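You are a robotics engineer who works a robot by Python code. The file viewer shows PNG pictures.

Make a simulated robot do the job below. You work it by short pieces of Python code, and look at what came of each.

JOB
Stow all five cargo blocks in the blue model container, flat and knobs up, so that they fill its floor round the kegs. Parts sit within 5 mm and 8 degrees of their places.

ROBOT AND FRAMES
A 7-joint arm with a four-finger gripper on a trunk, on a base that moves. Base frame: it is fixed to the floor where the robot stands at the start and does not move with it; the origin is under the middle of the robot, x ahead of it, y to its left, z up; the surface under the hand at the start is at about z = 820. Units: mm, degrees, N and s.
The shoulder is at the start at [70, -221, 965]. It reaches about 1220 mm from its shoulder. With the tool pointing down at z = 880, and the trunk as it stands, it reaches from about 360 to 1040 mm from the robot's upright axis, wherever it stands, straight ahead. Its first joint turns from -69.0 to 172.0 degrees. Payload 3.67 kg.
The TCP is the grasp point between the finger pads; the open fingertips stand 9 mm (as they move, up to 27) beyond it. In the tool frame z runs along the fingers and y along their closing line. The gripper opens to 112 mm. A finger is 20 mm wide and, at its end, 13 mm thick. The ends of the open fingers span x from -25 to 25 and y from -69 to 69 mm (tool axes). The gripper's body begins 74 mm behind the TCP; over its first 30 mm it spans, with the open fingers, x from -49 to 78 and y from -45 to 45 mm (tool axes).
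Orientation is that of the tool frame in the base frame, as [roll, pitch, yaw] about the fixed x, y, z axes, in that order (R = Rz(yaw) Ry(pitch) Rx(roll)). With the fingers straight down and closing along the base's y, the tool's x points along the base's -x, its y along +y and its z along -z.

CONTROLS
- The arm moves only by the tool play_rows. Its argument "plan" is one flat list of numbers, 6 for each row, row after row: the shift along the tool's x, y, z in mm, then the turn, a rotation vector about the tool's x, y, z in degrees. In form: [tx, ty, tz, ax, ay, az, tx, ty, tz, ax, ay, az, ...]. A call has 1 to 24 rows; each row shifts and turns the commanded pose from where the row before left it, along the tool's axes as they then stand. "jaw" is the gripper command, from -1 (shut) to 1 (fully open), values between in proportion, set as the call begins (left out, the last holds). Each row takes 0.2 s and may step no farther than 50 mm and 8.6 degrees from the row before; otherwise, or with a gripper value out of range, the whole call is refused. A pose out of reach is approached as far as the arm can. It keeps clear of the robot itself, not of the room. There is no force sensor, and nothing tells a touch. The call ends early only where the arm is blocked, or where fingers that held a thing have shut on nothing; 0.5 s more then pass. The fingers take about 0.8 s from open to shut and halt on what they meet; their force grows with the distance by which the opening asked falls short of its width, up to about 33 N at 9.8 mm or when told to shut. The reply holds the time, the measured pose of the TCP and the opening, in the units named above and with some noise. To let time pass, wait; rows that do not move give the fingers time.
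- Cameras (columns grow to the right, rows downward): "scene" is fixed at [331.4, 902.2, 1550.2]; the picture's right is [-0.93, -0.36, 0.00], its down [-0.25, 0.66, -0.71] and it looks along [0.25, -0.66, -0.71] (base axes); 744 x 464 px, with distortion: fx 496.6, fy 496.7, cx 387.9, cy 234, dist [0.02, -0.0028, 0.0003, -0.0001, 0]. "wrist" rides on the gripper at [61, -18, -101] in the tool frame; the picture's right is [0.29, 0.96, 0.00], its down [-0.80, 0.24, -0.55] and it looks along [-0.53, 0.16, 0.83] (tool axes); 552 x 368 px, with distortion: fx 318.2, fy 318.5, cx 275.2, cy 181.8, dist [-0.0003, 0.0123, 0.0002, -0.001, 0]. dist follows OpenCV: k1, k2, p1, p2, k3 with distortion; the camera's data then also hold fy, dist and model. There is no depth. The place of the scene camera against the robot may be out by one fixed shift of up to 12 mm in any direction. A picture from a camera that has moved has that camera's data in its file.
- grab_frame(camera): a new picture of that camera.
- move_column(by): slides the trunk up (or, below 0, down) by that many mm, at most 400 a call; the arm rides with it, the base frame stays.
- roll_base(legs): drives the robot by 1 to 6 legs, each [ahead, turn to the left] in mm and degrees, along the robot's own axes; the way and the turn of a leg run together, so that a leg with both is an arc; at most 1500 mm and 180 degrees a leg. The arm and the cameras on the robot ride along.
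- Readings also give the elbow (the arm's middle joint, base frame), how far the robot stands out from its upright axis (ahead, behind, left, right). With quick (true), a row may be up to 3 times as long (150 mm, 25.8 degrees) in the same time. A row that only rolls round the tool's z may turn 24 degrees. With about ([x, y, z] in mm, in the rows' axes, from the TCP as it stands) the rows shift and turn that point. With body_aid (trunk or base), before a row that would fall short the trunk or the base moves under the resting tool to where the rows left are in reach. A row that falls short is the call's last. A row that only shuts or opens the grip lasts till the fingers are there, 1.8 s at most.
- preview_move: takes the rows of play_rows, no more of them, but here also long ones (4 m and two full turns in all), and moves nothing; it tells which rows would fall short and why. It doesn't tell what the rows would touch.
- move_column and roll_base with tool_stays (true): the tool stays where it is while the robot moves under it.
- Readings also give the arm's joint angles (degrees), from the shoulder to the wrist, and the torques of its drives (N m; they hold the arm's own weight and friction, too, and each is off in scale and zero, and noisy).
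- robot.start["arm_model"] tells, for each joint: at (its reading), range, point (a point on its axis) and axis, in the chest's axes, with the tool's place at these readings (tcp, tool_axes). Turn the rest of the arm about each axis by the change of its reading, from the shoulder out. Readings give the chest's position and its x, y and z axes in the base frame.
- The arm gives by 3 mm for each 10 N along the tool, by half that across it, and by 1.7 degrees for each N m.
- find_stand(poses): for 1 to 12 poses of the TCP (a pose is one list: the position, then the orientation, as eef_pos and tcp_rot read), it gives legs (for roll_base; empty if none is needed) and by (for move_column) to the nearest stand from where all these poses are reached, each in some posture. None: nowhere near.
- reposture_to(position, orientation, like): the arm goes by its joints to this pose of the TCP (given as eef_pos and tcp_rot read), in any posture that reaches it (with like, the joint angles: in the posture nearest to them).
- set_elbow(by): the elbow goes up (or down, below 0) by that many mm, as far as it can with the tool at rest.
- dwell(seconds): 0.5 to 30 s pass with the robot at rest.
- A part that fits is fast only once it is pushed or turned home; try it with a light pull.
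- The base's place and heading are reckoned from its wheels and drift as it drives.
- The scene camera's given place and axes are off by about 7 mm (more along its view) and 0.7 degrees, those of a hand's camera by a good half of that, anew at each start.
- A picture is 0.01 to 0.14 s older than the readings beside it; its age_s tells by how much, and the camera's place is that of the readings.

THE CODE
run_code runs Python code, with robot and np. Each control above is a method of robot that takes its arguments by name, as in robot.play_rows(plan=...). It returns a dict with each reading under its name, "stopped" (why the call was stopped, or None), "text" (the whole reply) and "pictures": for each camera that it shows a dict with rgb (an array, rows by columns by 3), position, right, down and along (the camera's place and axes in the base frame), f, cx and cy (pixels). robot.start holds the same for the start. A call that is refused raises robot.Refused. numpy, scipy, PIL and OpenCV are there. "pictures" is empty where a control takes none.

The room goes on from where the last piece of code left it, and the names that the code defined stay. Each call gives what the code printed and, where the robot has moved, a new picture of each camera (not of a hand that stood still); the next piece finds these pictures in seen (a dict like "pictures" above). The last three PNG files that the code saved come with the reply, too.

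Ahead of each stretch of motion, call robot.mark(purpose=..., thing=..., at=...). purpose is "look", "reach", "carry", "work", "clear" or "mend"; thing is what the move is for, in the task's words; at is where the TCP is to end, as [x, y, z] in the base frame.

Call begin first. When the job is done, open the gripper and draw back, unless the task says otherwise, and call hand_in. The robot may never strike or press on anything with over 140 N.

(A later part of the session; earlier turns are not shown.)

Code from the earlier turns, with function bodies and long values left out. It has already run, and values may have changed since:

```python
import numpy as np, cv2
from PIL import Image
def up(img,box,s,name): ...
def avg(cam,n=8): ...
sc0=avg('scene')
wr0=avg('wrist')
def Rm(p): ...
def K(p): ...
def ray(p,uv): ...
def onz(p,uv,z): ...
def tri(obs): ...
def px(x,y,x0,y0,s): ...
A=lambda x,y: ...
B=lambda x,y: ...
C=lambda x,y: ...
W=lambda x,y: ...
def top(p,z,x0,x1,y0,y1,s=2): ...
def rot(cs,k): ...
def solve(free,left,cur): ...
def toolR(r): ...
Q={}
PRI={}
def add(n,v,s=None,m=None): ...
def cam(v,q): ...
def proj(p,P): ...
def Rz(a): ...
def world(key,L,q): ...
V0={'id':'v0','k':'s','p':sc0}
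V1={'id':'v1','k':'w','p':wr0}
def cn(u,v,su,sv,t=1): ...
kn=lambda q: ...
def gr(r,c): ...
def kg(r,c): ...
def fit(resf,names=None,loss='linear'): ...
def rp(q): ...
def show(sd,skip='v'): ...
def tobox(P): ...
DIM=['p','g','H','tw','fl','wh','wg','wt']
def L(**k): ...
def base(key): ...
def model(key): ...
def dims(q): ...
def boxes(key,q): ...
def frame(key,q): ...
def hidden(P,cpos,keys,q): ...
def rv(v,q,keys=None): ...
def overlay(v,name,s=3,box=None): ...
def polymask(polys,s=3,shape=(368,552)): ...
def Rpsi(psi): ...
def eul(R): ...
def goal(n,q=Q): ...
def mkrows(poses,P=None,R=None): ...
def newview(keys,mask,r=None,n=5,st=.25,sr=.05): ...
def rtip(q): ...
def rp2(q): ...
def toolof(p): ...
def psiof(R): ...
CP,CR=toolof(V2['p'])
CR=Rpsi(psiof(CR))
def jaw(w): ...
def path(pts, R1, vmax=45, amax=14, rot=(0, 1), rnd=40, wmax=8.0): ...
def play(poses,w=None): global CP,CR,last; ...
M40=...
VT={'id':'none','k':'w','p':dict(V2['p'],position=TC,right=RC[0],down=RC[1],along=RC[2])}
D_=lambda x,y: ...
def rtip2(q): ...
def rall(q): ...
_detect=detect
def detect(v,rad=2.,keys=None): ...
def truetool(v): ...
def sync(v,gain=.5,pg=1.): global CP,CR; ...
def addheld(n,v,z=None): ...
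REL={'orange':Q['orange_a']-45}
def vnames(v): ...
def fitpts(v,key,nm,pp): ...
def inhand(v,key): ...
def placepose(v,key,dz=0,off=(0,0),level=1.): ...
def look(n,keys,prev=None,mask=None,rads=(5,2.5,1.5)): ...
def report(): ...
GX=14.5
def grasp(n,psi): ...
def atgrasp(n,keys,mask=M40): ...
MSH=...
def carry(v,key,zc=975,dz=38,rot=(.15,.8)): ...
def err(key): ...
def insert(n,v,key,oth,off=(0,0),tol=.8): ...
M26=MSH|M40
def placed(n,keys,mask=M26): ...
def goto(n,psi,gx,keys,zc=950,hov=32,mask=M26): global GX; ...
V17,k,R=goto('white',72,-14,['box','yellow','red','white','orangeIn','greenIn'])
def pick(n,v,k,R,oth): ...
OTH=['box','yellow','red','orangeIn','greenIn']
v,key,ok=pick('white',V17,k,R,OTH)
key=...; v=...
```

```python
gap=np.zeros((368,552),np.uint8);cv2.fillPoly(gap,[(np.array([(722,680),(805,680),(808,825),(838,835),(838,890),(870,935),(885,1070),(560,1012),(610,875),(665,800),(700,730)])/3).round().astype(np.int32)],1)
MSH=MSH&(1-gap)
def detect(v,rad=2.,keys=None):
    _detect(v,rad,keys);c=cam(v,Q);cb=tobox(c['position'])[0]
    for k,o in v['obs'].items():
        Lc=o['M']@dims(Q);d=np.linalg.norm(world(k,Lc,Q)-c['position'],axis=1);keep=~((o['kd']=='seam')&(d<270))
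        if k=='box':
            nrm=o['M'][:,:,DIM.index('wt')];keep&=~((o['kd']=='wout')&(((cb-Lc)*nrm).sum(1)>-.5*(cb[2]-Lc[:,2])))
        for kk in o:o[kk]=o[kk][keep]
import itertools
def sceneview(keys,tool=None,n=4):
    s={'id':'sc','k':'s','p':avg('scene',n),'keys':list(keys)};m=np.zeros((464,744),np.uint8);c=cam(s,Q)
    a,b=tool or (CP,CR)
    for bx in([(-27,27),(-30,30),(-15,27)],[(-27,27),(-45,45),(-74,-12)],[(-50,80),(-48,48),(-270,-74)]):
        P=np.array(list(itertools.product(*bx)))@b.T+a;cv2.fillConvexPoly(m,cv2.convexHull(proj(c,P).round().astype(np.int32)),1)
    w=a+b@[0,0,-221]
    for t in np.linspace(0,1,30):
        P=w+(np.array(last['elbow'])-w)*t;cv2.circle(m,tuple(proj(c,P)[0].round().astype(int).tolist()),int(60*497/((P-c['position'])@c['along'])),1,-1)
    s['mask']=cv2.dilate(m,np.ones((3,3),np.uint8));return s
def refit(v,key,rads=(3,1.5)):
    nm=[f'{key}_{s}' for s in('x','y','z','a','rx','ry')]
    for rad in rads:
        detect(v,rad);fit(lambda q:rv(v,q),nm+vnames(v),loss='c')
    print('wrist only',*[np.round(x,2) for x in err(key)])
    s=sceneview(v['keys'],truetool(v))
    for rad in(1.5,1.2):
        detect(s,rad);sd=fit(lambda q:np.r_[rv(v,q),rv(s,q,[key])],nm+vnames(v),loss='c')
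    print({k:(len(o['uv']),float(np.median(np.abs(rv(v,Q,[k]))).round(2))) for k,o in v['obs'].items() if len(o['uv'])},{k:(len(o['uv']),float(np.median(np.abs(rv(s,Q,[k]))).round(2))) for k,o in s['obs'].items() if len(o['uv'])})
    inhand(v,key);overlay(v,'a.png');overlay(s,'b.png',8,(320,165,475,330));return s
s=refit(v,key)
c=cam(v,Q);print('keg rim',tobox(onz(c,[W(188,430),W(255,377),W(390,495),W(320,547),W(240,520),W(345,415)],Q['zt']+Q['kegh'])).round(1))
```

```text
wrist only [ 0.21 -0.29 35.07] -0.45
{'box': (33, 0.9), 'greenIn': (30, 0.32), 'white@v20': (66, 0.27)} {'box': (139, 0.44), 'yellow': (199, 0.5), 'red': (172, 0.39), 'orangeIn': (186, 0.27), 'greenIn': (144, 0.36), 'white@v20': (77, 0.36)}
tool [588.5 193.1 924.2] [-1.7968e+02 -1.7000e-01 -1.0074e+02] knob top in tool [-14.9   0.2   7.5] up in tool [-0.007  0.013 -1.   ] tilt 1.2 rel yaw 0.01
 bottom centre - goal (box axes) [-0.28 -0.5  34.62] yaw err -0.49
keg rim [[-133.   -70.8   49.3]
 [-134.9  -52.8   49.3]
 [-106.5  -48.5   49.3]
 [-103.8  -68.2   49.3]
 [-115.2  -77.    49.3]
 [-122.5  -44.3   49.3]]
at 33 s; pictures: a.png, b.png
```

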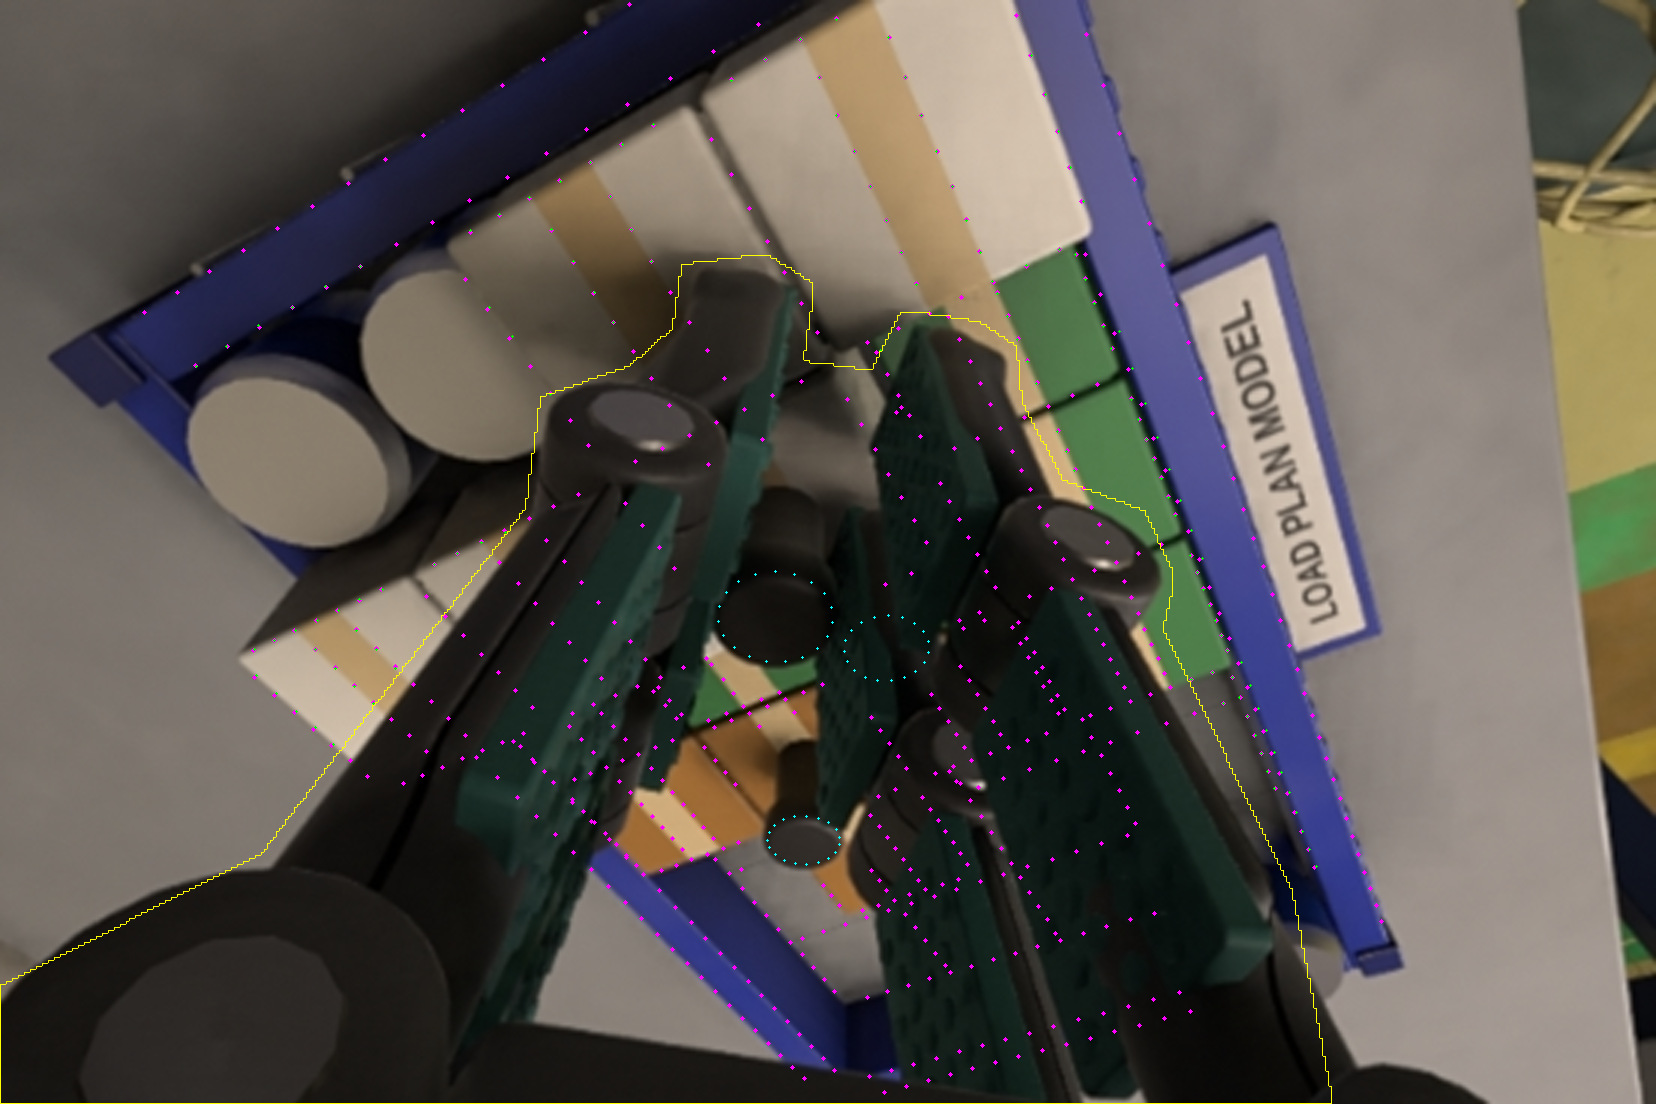

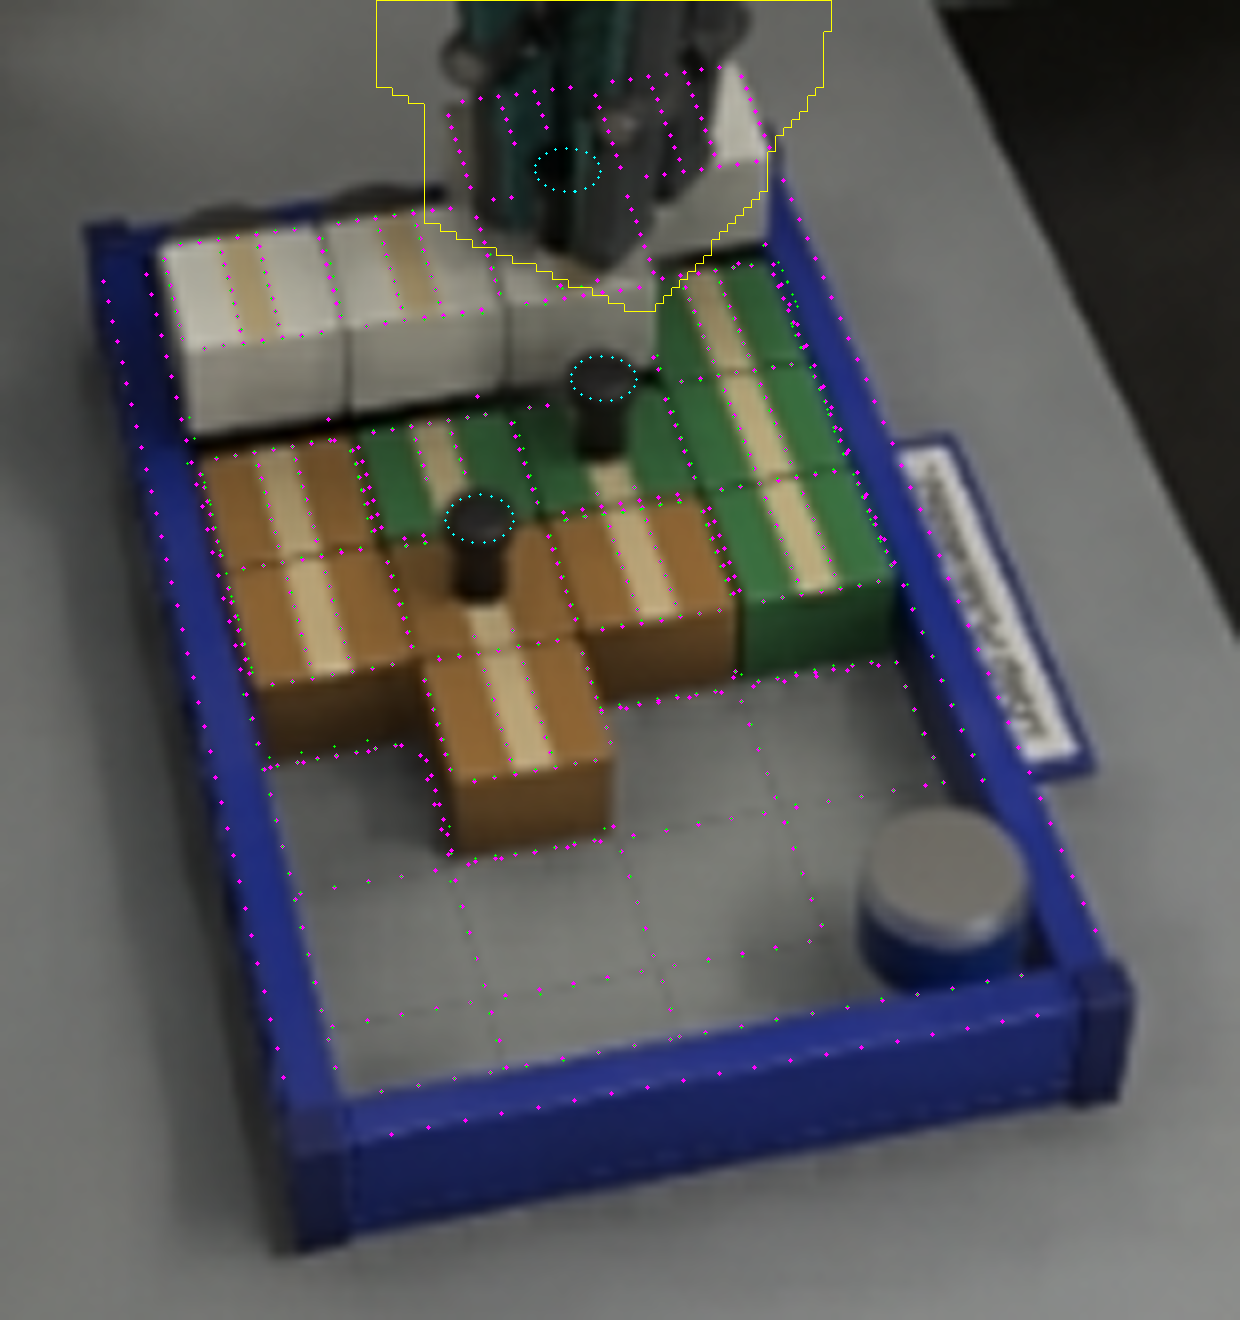

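```python
v['mask']=MSH
def refit(v,key,rads=(3,1.5),pic=True):
    nm=[f'{key}_{s}' for s in('x','y','z','a','rx','ry')]
    for i in range(3):PRI[f"{v['id']}_t{i}"]=(0,1.2);PRI[f"{v['id']}_r{i}"]=(0,.15)
    t=cam(VT,Q)
    def hand(q):
        c=cam(v,q);R=Rm(c).T@Rm(t);return (frame(key,q)[1][:,2]@R)[:2]/.002
    def clean(w):
        o=w['obs'].get('box')
        if o is not None:o['sg']=np.where(o['kd']=='grid',o['sg'],o['sg']*1.5)
    for rad in rads:
        detect(v,rad);clean(v);sd=fit(lambda q:np.r_[rv(v,q),hand(q)],nm+vnames(v),loss='c')
    print('wrist only',*[np.round(x,2) for x in err(key)],[round(float(sd[n]),2) for n in nm])
    s=sceneview(v['keys'],truetool(v))
    for rad in(1.5,1.2):
        detect(s,rad);sd=fit(lambda q:np.r_[rv(v,q),rv(s,q,[key]),hand(q)],nm+vnames(v),loss='c')
    print({k:(len(o['uv']),float(np.median(np.abs(rv(v,Q,[k]))).round(2))) for k,o in v['obs'].items() if len(o['uv'])},{k:(len(o['uv']),float(np.median(np.abs(rv(s,Q,[k]))).round(2))) for k,o in s['obs'].items() if len(o['uv'])})
    inhand(v,key)
    if pic: overlay(v,'a.png');overlay(s,'b.png',8,(320,165,475,330))
    return s
s=refit(v,key)
```

```text
wrist only [ 0.33 -0.26 34.58] -0.43 [0.14, 0.16, 0.26, 0.08, 0.12, 0.14]
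{'box': (74, 0.25), 'greenIn': (34, 0.15), 'white@v20': (66, 0.25), 'orangeIn': (25, 0.3)} {'box': (138, 0.5), 'yellow': (199, 0.5), 'red': (172, 0.38), 'orangeIn': (186, 0.26), 'greenIn': (143, 0.37), 'white@v20': (76, 0.44)}
tool [588.5 193.  923.8] [-1.7975e+02 -1.1000e-01 -1.0071e+02] knob top in tool [-14.7  -0.1   7. ] up in tool [-0.001  0.    -1.   ] tilt 0.3 rel yaw 0.02
 bottom centre - goal (box axes) [ 0.19 -0.33 34.73] yaw err -0.44
at 33 s; pictures: a.png, b.png
```

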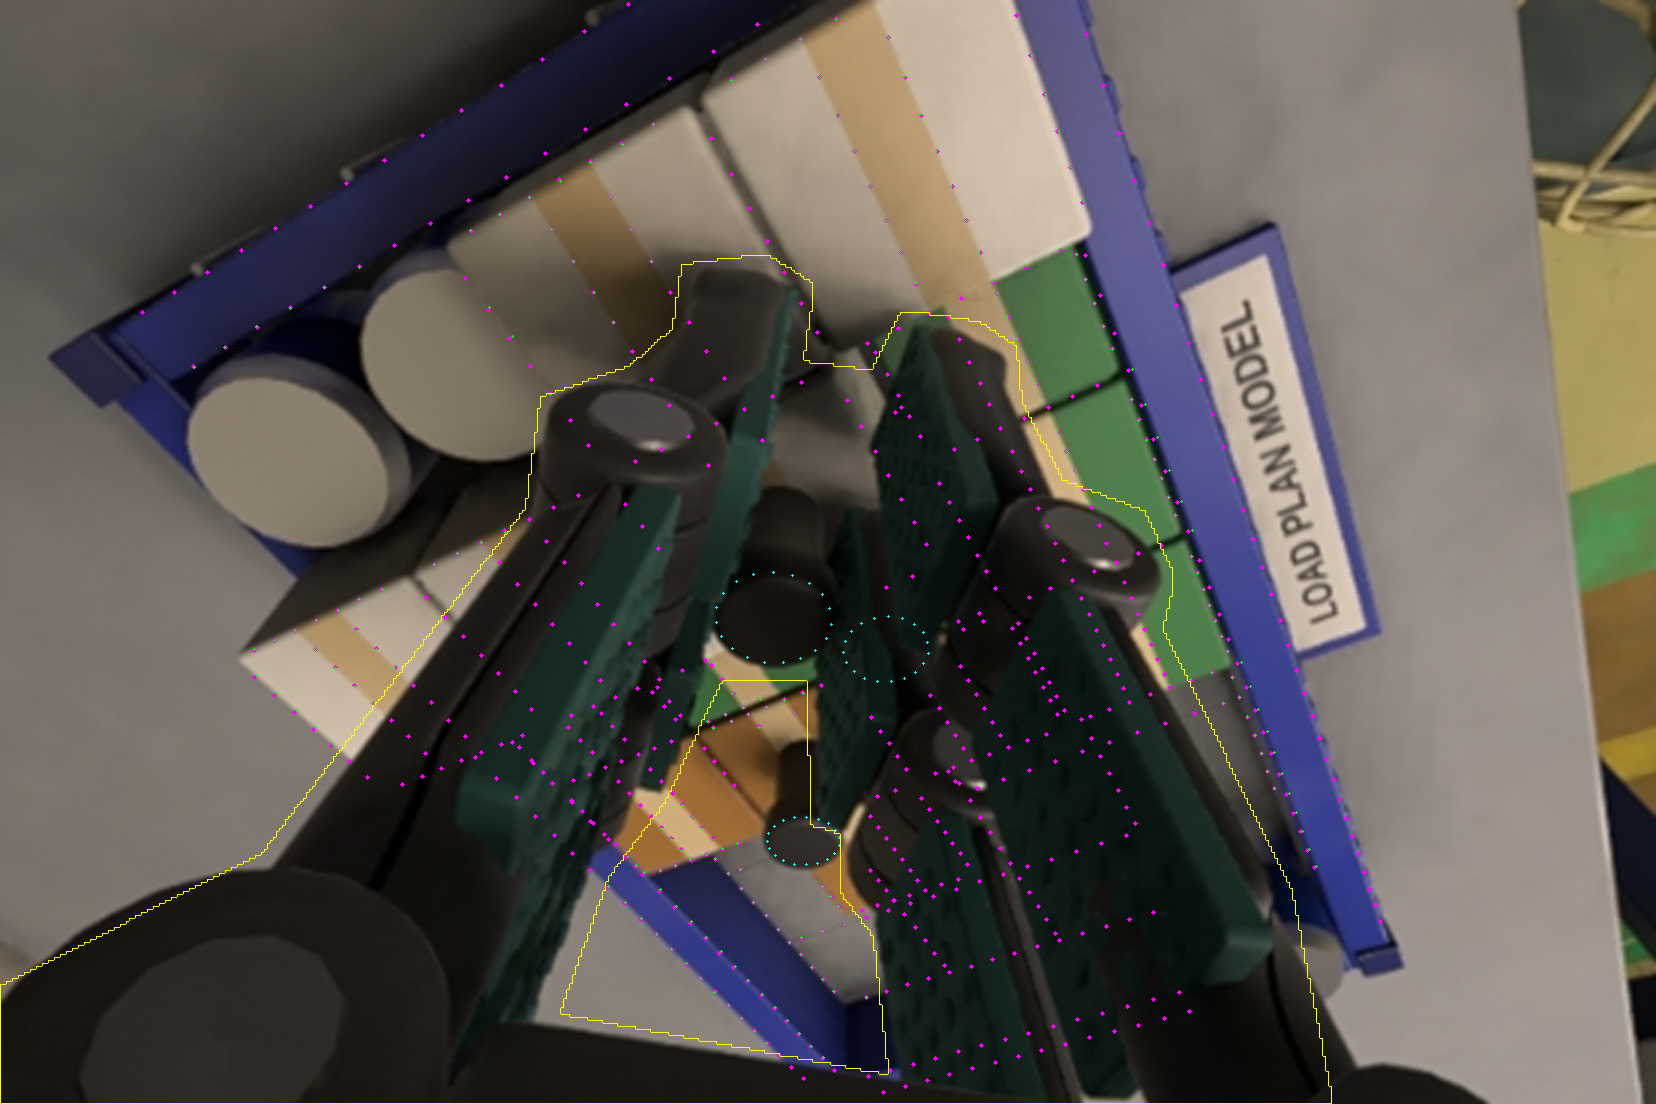

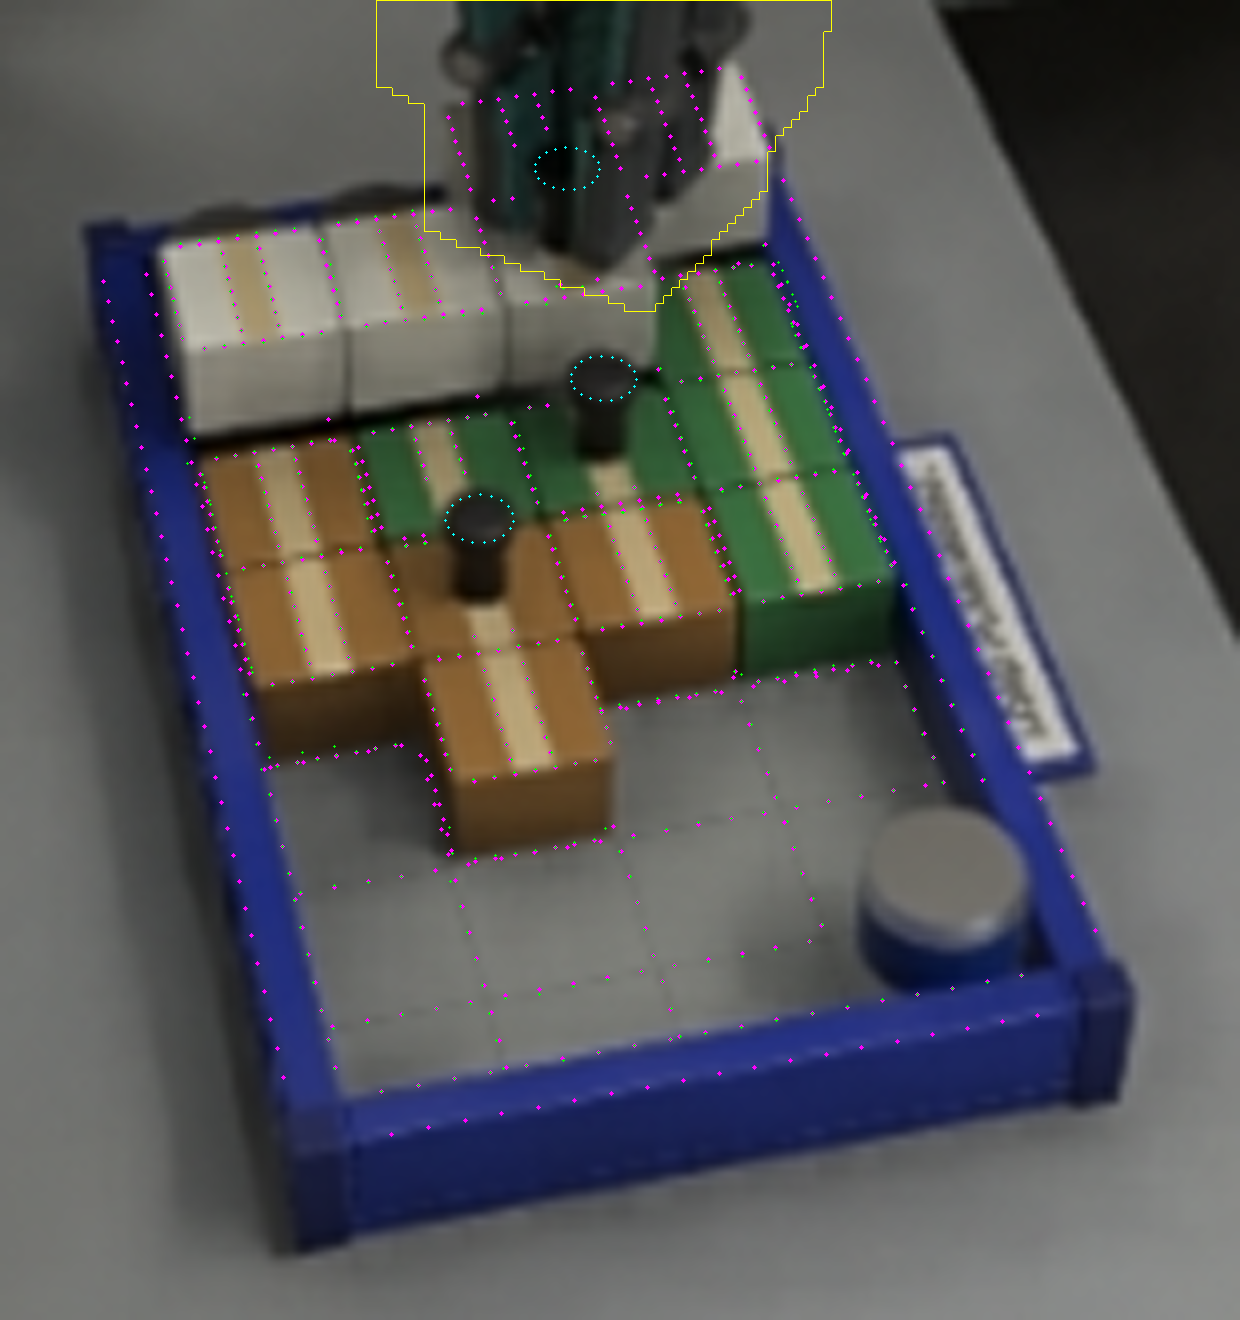

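```python
def insert(n,v,key,oth,off=(0,0),tol=.7):
    e,ea=err(key)
    if np.abs(e[:2]-off).max()>tol or abs(ea)>.35 or e[2]>40:
        sync(v,1.,1.);p,R=placepose(v,key,dz=32,off=off)
        play([(np.r_[p[:2],.3*p[2]+.7*CP[2]],R),(p,R)] if e[2]<40 else [(np.r_[p[:2],f*p[2]+(1-f)*CP[2]],R) for f in(.2,.65,1)]);v,key=look(n,oth,(v,key));refit(v,key);e,ea=err(key)
        if np.abs(e[:2]-off).max()>.9 or abs(ea)>.35: print('NOT ALIGNED');return v,key
    sync(v,1.,1.);p,R=placepose(v,key,dz=0.5,off=np.array(off)+.3*(e[:2]-off));h=CP[2]-p[2]
    play([(p+[0,0,h*f],R) for f in(.92,.8,.64,.44,.24,.09,0)]);return look(n,oth,(v,key))
v,key=insert('white',v,key,OTH,off=(0,0))
```

```text
2 rows; cmd [588.7 192.5 921.1] 79.73 read [587.4, 192.7, 923.3] [-179.8, 0.0, -100.3] w 17.3 j [156.7, 24.2, 27.8, 120.1, -39.3, -55.2, -3.2] tq [31.55, -7.61, 11.91, -14.07, -0.29, -0.12, 0.07]
{'box': (80, np.float64(0.44)), 'orangeIn': (25, np.float64(0.38)), 'greenIn': (31, np.float64(0.2)), 'white@v21': (69, np.float64(0.27))}
tool [587.3 192.8 922.2] [-1.7991e+02  1.7000e-01 -1.0044e+02] knob top in tool [-14.8   0.    7.2] up in tool [-0.004  0.006 -1.   ] tilt 0.5 rel yaw 0.05
 bottom centre - goal (box axes) [ 0.83  0.69 32.98] yaw err -0.14
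wrist only [ 1.06  0.77 33.19] -0.11 [0.13, 0.15, 0.26, 0.08, 0.12, 0.14]
{'box': (79, 0.21), 'orangeIn': (25, 0.39), 'greenIn': (31, 0.13), 'white@v21': (68, 0.23)} {'box': (136, 0.41), 'yellow': (199, 0.5), 'red': (171, 0.4), 'orangeIn': (187, 0.29), 'greenIn': (140, 0.35), 'white@v21': (75, 0.4)}
tool [587.5 192.8 922.4] [-1.7994e+02  1.2000e-01 -1.0039e+02] knob top in tool [-14.7  -0.2   7. ] up in tool [-0.001  0.001 -1.   ] tilt 0.1 rel yaw 0.02
 bottom centre - goal (box axes) [ 0.9   0.67 33.39] yaw err -0.12
7 rows; cmd [588.3 192.6 889.6] 79.73 read [588.9, 191.7, 889.5] [-179.8, 0.0, -100.3] w 17.3 j [154.3, 23.7, 26.9, 121.4, -41.5, -51.7, -1.7] tq [33.87, -6.14, 11.57, -12.78, -0.15, -0.1, -0.02]
{'box': (55, np.float64(0.58)), 'orangeIn': (35, np.float64(0.48)), 'greenIn': (46, np.float64(0.21)), 'white@v22': (57, np.float64(0.31))}
tool [588.2 192.5 888.9] [-1.7980e+02  1.1000e-01 -1.0032e+02] knob top in tool [-14.7  -0.1   7.2] up in tool [ 0.003  0.001 -1.   ] tilt 0.3 rel yaw 0.04
 bottom centre - goal (box axes) [ 0.33  0.07 -0.32] yaw err -0.03
at 35 s; pictures: scene, wrist, b.png, a.png
```

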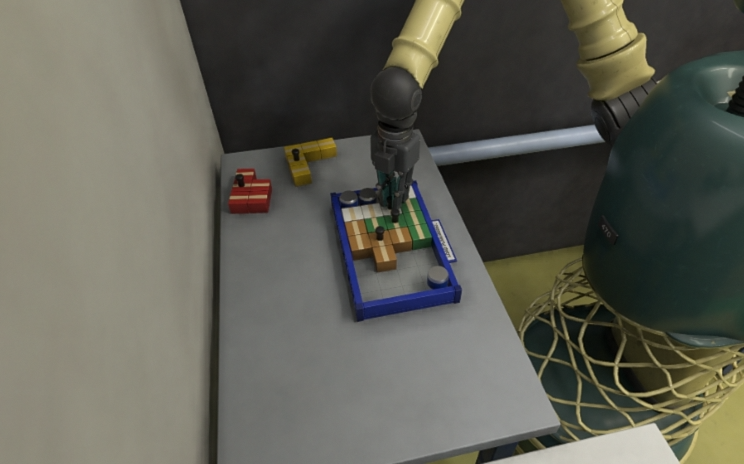

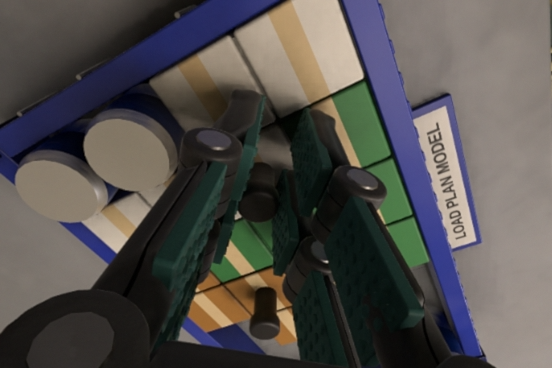

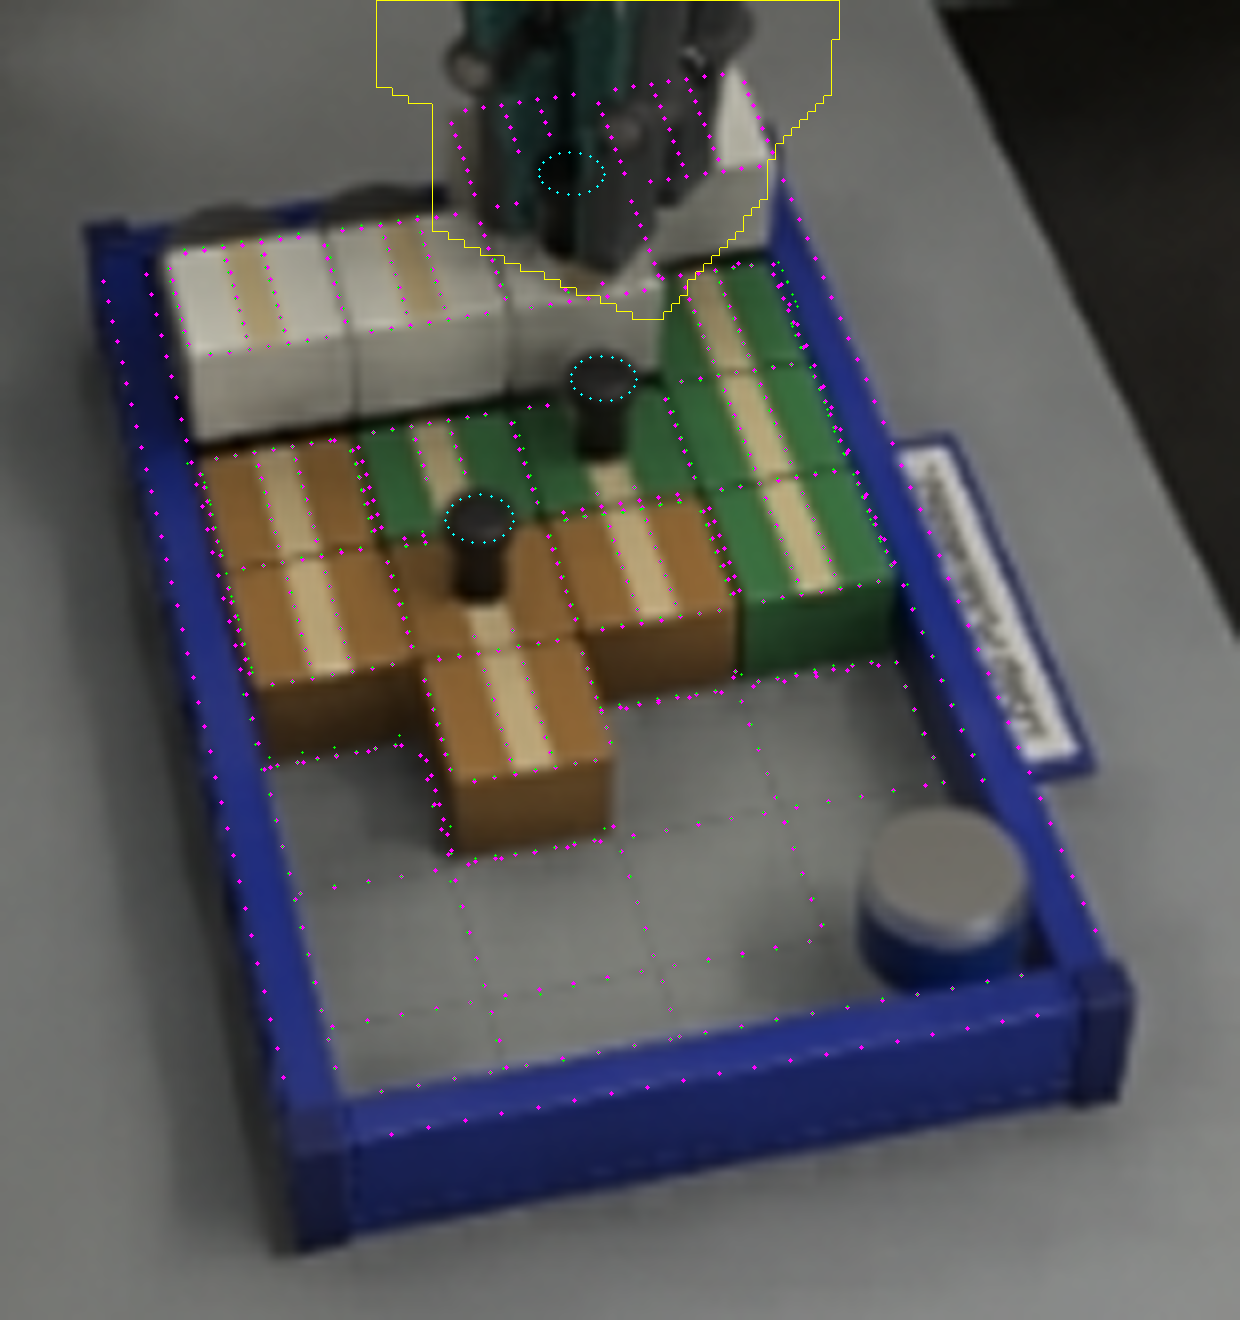

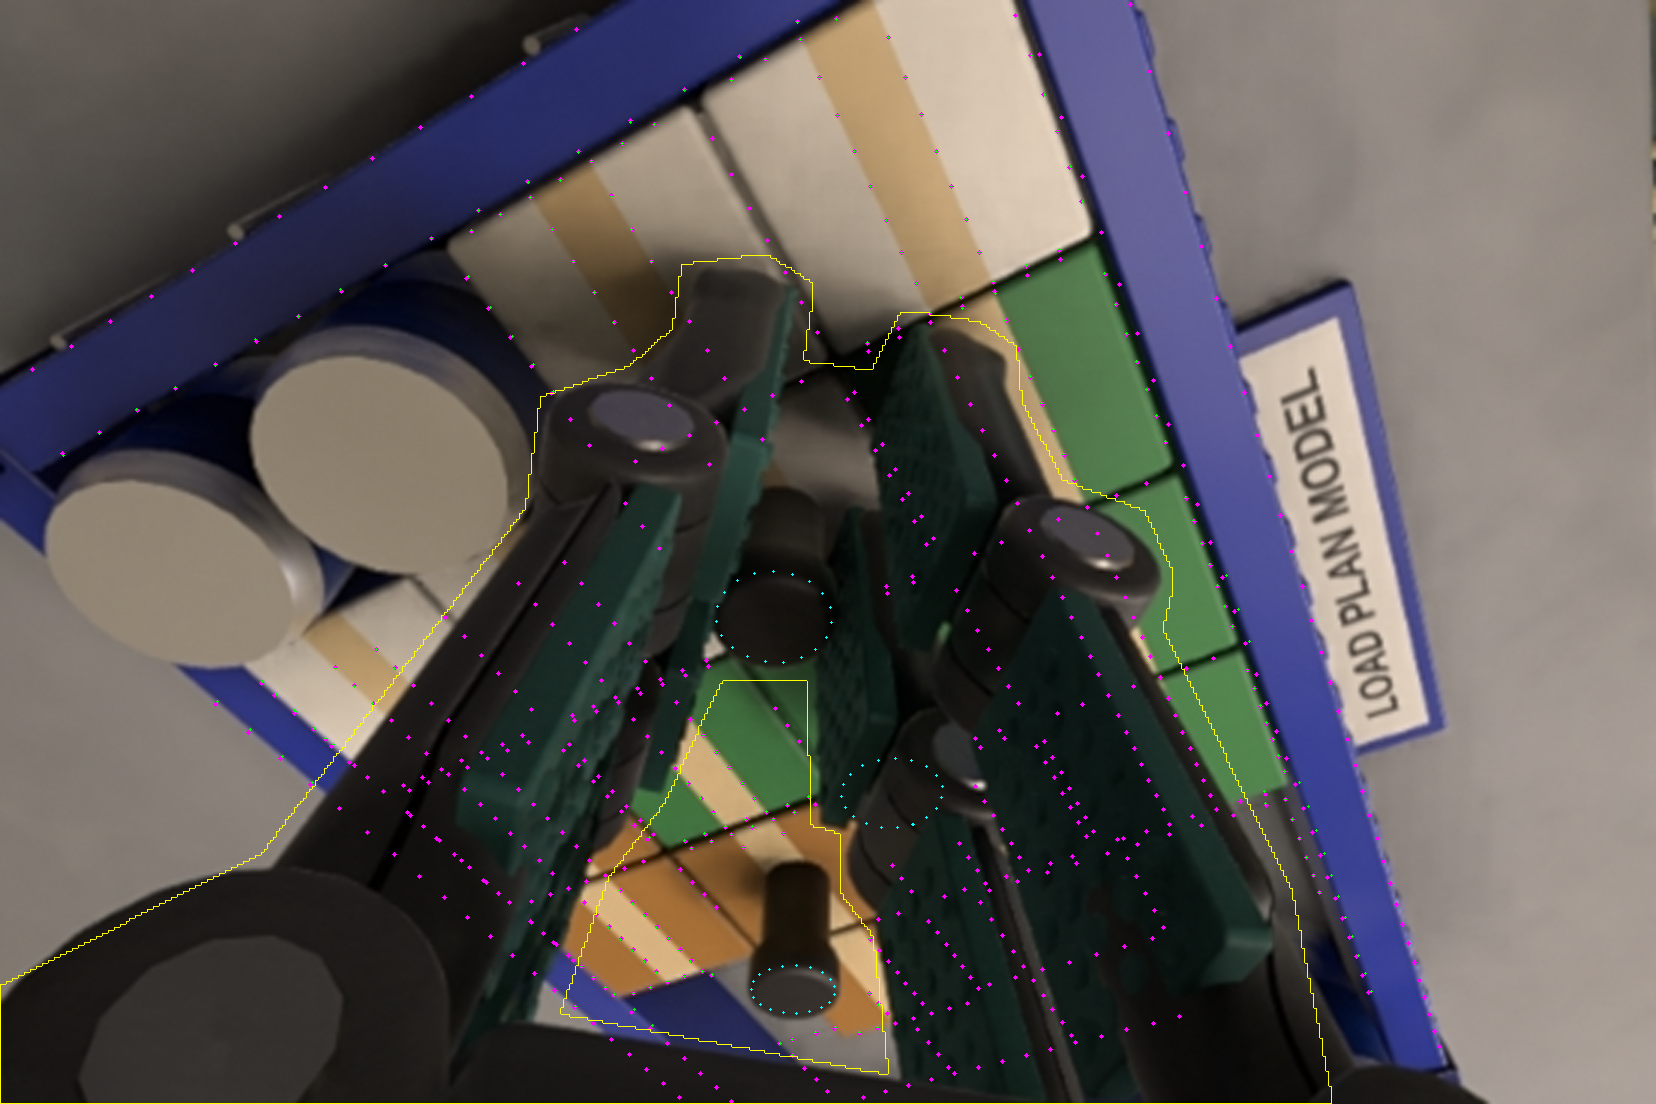

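```python
robot.mark(purpose='clear',thing='white cargo block',at=[round(CP[0]),round(CP[1]),925])
r=play([(CP,CR)],w=26)
M26=M26&(1-gap)
vw=placed('white',OTH);sync(vw,1.,1.)
OTH=['box','red','orangeIn','greenIn','whiteIn']
GX=-14
for ps in(-14,-8,0):
    k,R=grasp('yellow',ps);t=robot.preview_move(plan=mkrows([(np.r_[CP[:2],950],CR),(np.r_[k[:2],950],R),(k,R),(k,Rpsi(ps-4))]))['text'];print(ps,t)
    if 'every row' in t:break
v,k,R=goto('yellow',ps,-14,OTH+['yellow'])
```

```text
1 rows; cmd [588.3 192.6 889.6] 79.73 read [589.2, 191.2, 889.2] [-179.8, 0.0, -100.3] w 26.2 j [154.3, 23.7, 26.8, 121.4, -41.6, -51.7, -1.8] tq [32.43, -8.11, 11.99, -12.59, -0.16, -0.04, -0.02]
white off (row,col) [-1.63 -0.38] yaw 0.05
orange off (row,col) [0.37 0.13] yaw 0.1
green off (row,col) [-0.36  0.02] yaw 0.11
-14 every row is in reach
17 rows; cmd [839.9 126.2 913. ] -14.0 read [840.2, 127.5, 913.4] [-179.9, -0.3, 166.3] w 26.2 j [148.6, 15.5, 2.8, 93.5, -17.6, -56.4, 50.2] tq [42.04, -10.12, 6.53, -15.71, -0.23, -0.08, -0.09]
tool [838.2 129.5 914.5] [-179.83   -0.31  166.22] knob top in tool [-16.7  -2.8  39.8] 0.576074891449252
at 40 s; pictures: scene, wrist, b.png, a.png
```

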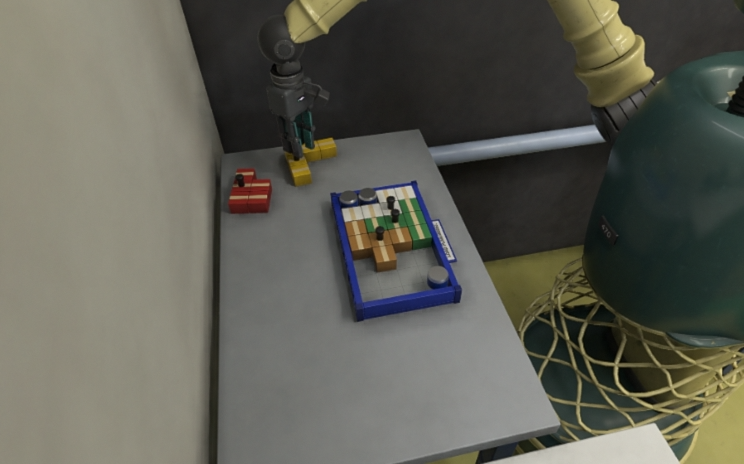

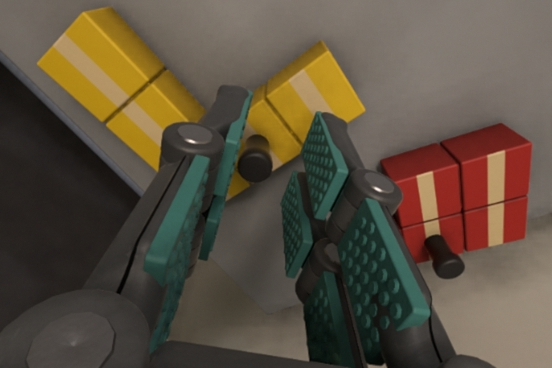

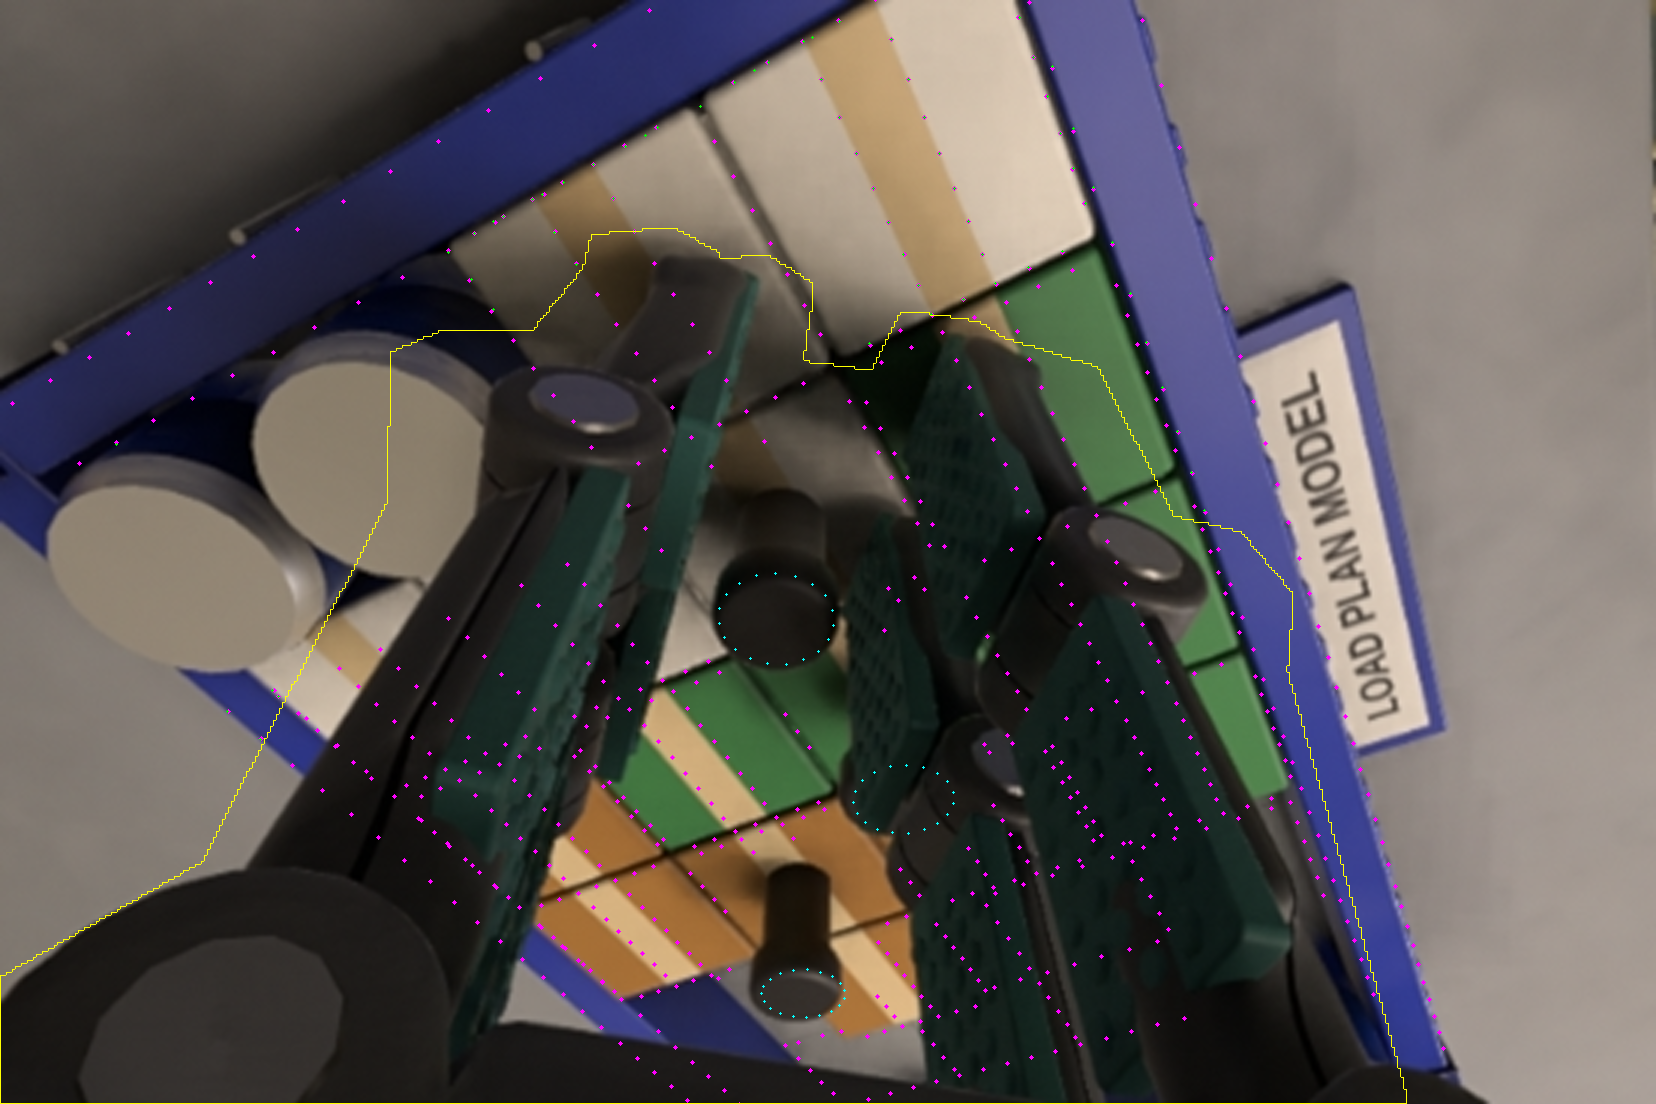

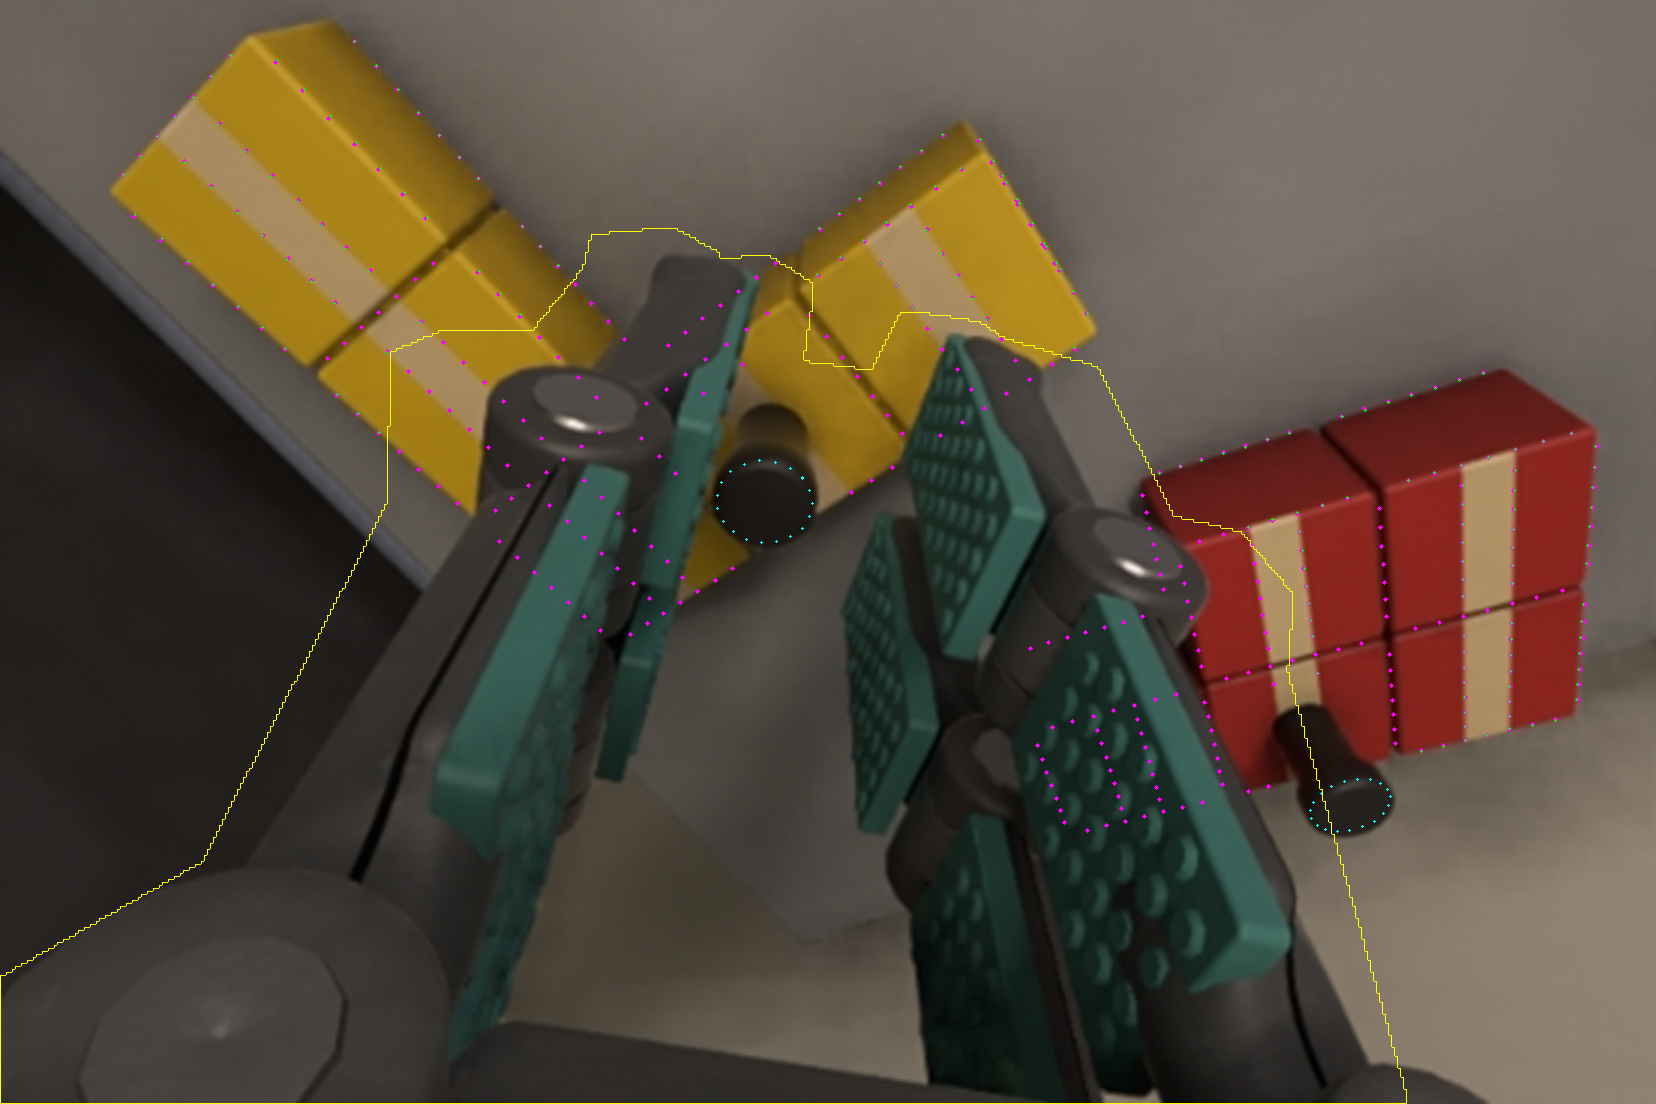

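```python
def scenecheck(keys,box=False):
    s=sceneview(keys,n=6);ins=[k for k in keys if k.endswith('In')]+(['box'] if box else [])
    for rad in(1.5,1.2,1.):
        detect(s,rad);sd=fit(lambda q:rv(s,q,ins),[f'{k}_{a}' for k in ins for a in'xya'],loss='c')
    print({k:(len(o['uv']),float(np.median(np.abs(rv(s,Q,[k]))).round(2))) for k,o in s['obs'].items() if len(o['uv'])});report();overlay(s,'b.png',8,(320,165,475,330));return s
g,ga=goal('white');Q['whiteIn_x'],Q['whiteIn_y']=g[:2]
keep={n:Q[n] for n in Q if n.startswith(('orangeIn','greenIn'))}
s=scenecheck(OTH+['yellow']);Q.update(keep)
for rad in(2,1.5):
    detect(v,rad);fit(lambda q:np.r_[rv(v,q),rv(V0,q,['red','yellow']),rv(V1,q,['red','yellow'])],vnames(v)+[f'{n}_{a}' for n in('red','yellow') for a in'xya'],loss='c')
a,b=truetool(v);print(a,(world('yellow',kn(Q),Q)[0]-a)@b,np.median(np.abs(rv(v,Q))))
def edge_x(img,y,x,r=5):
    pr=img[y-1:y+2,x-r:x+r+1].astype(float).mean((0,2));d=np.abs(np.diff(pr));d=np.maximum(d-.3*d.max(),0);return x-r+.5+(d*np.arange(len(d))).sum()/d.sum()
c0=cam(V0,Q);c1=cam(V1,Q)
for (xa,ya),(xb,yb) in(((183,12),(169,244)),((199,70),(159,270)),((215,128),(149,298))):
    d0=ray(c0,(edge_x(sc0['rgb'],ya,xa),ya))[0][:2];d1=ray(c1,(edge_x(wr0['rgb'],yb,xb),yb))[0][:2]
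    t=np.linalg.solve(np.c_[d0,-d1],c1['position'][:2]-c0['position'][:2]);print('room corner',tobox([*(c0['position'][:2]+t[0]*d0),820]).round(1))
print('red',tobox(world('red',[0,0,0],Q)).round(1),'table edge',tobox(onz(c0,[(222,153),(219,300),(218,460)],Q['zt'])).round(1))
im=s['p']['rgb'].copy();im=cv2.resize(im[0:200,200:380],None,fx=6,fy=6,interpolation=cv2.INTER_CUBIC);f=lambda u:tuple(np.round((u-[200,0]+.5)*6-.5).astype(int).tolist())
w=a+b@[0,0,-221];cv2.circle(im,f(proj(c0,w)[0]),int(6*50*497/((w-c0['position'])@c0['along'])),(255,0,0),1)
for z in(-74,-104,-140):
    P=proj(c0,np.array([[-49,-45,z],[-49,45,z],[49,45,z],[49,-45,z]])@b.T+a);cv2.polylines(im,[np.array([f(u) for u in P])],True,(255,0,0),1)
Image.fromarray(im).save('a.png')
```

```text
{'box': (147, 0.34), 'red': (173, 0.37), 'orangeIn': (184, 0.27), 'greenIn': (154, 0.38), 'whiteIn': (144, 0.22), 'yellow': (115, 0.51)}
white off (row,col) [-0.71  0.44] yaw 0.11
orange off (row,col) [0.04 0.19] yaw 0.17
green off (row,col) [-1.19 -0.2 ] yaw 0.09
[838.21271459 129.51318272 914.55331418] [-16.60732135  -2.79575378  39.89042234] 0.42358324979233797
room corner [[-578.9 -349.2   -1.3]]
room corner [[-579.  -349.1   -1.3]]
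room corner [[-578.3 -348.7   -1.3]]
red [[-229.8 -276.3    0. ]] table edge [[-397.9 -324.3    0. ]
 [  53.1 -327.8    0. ]
 [ 339.  -326.1    0. ]]
at 40 s; pictures: b.png, a.png
```

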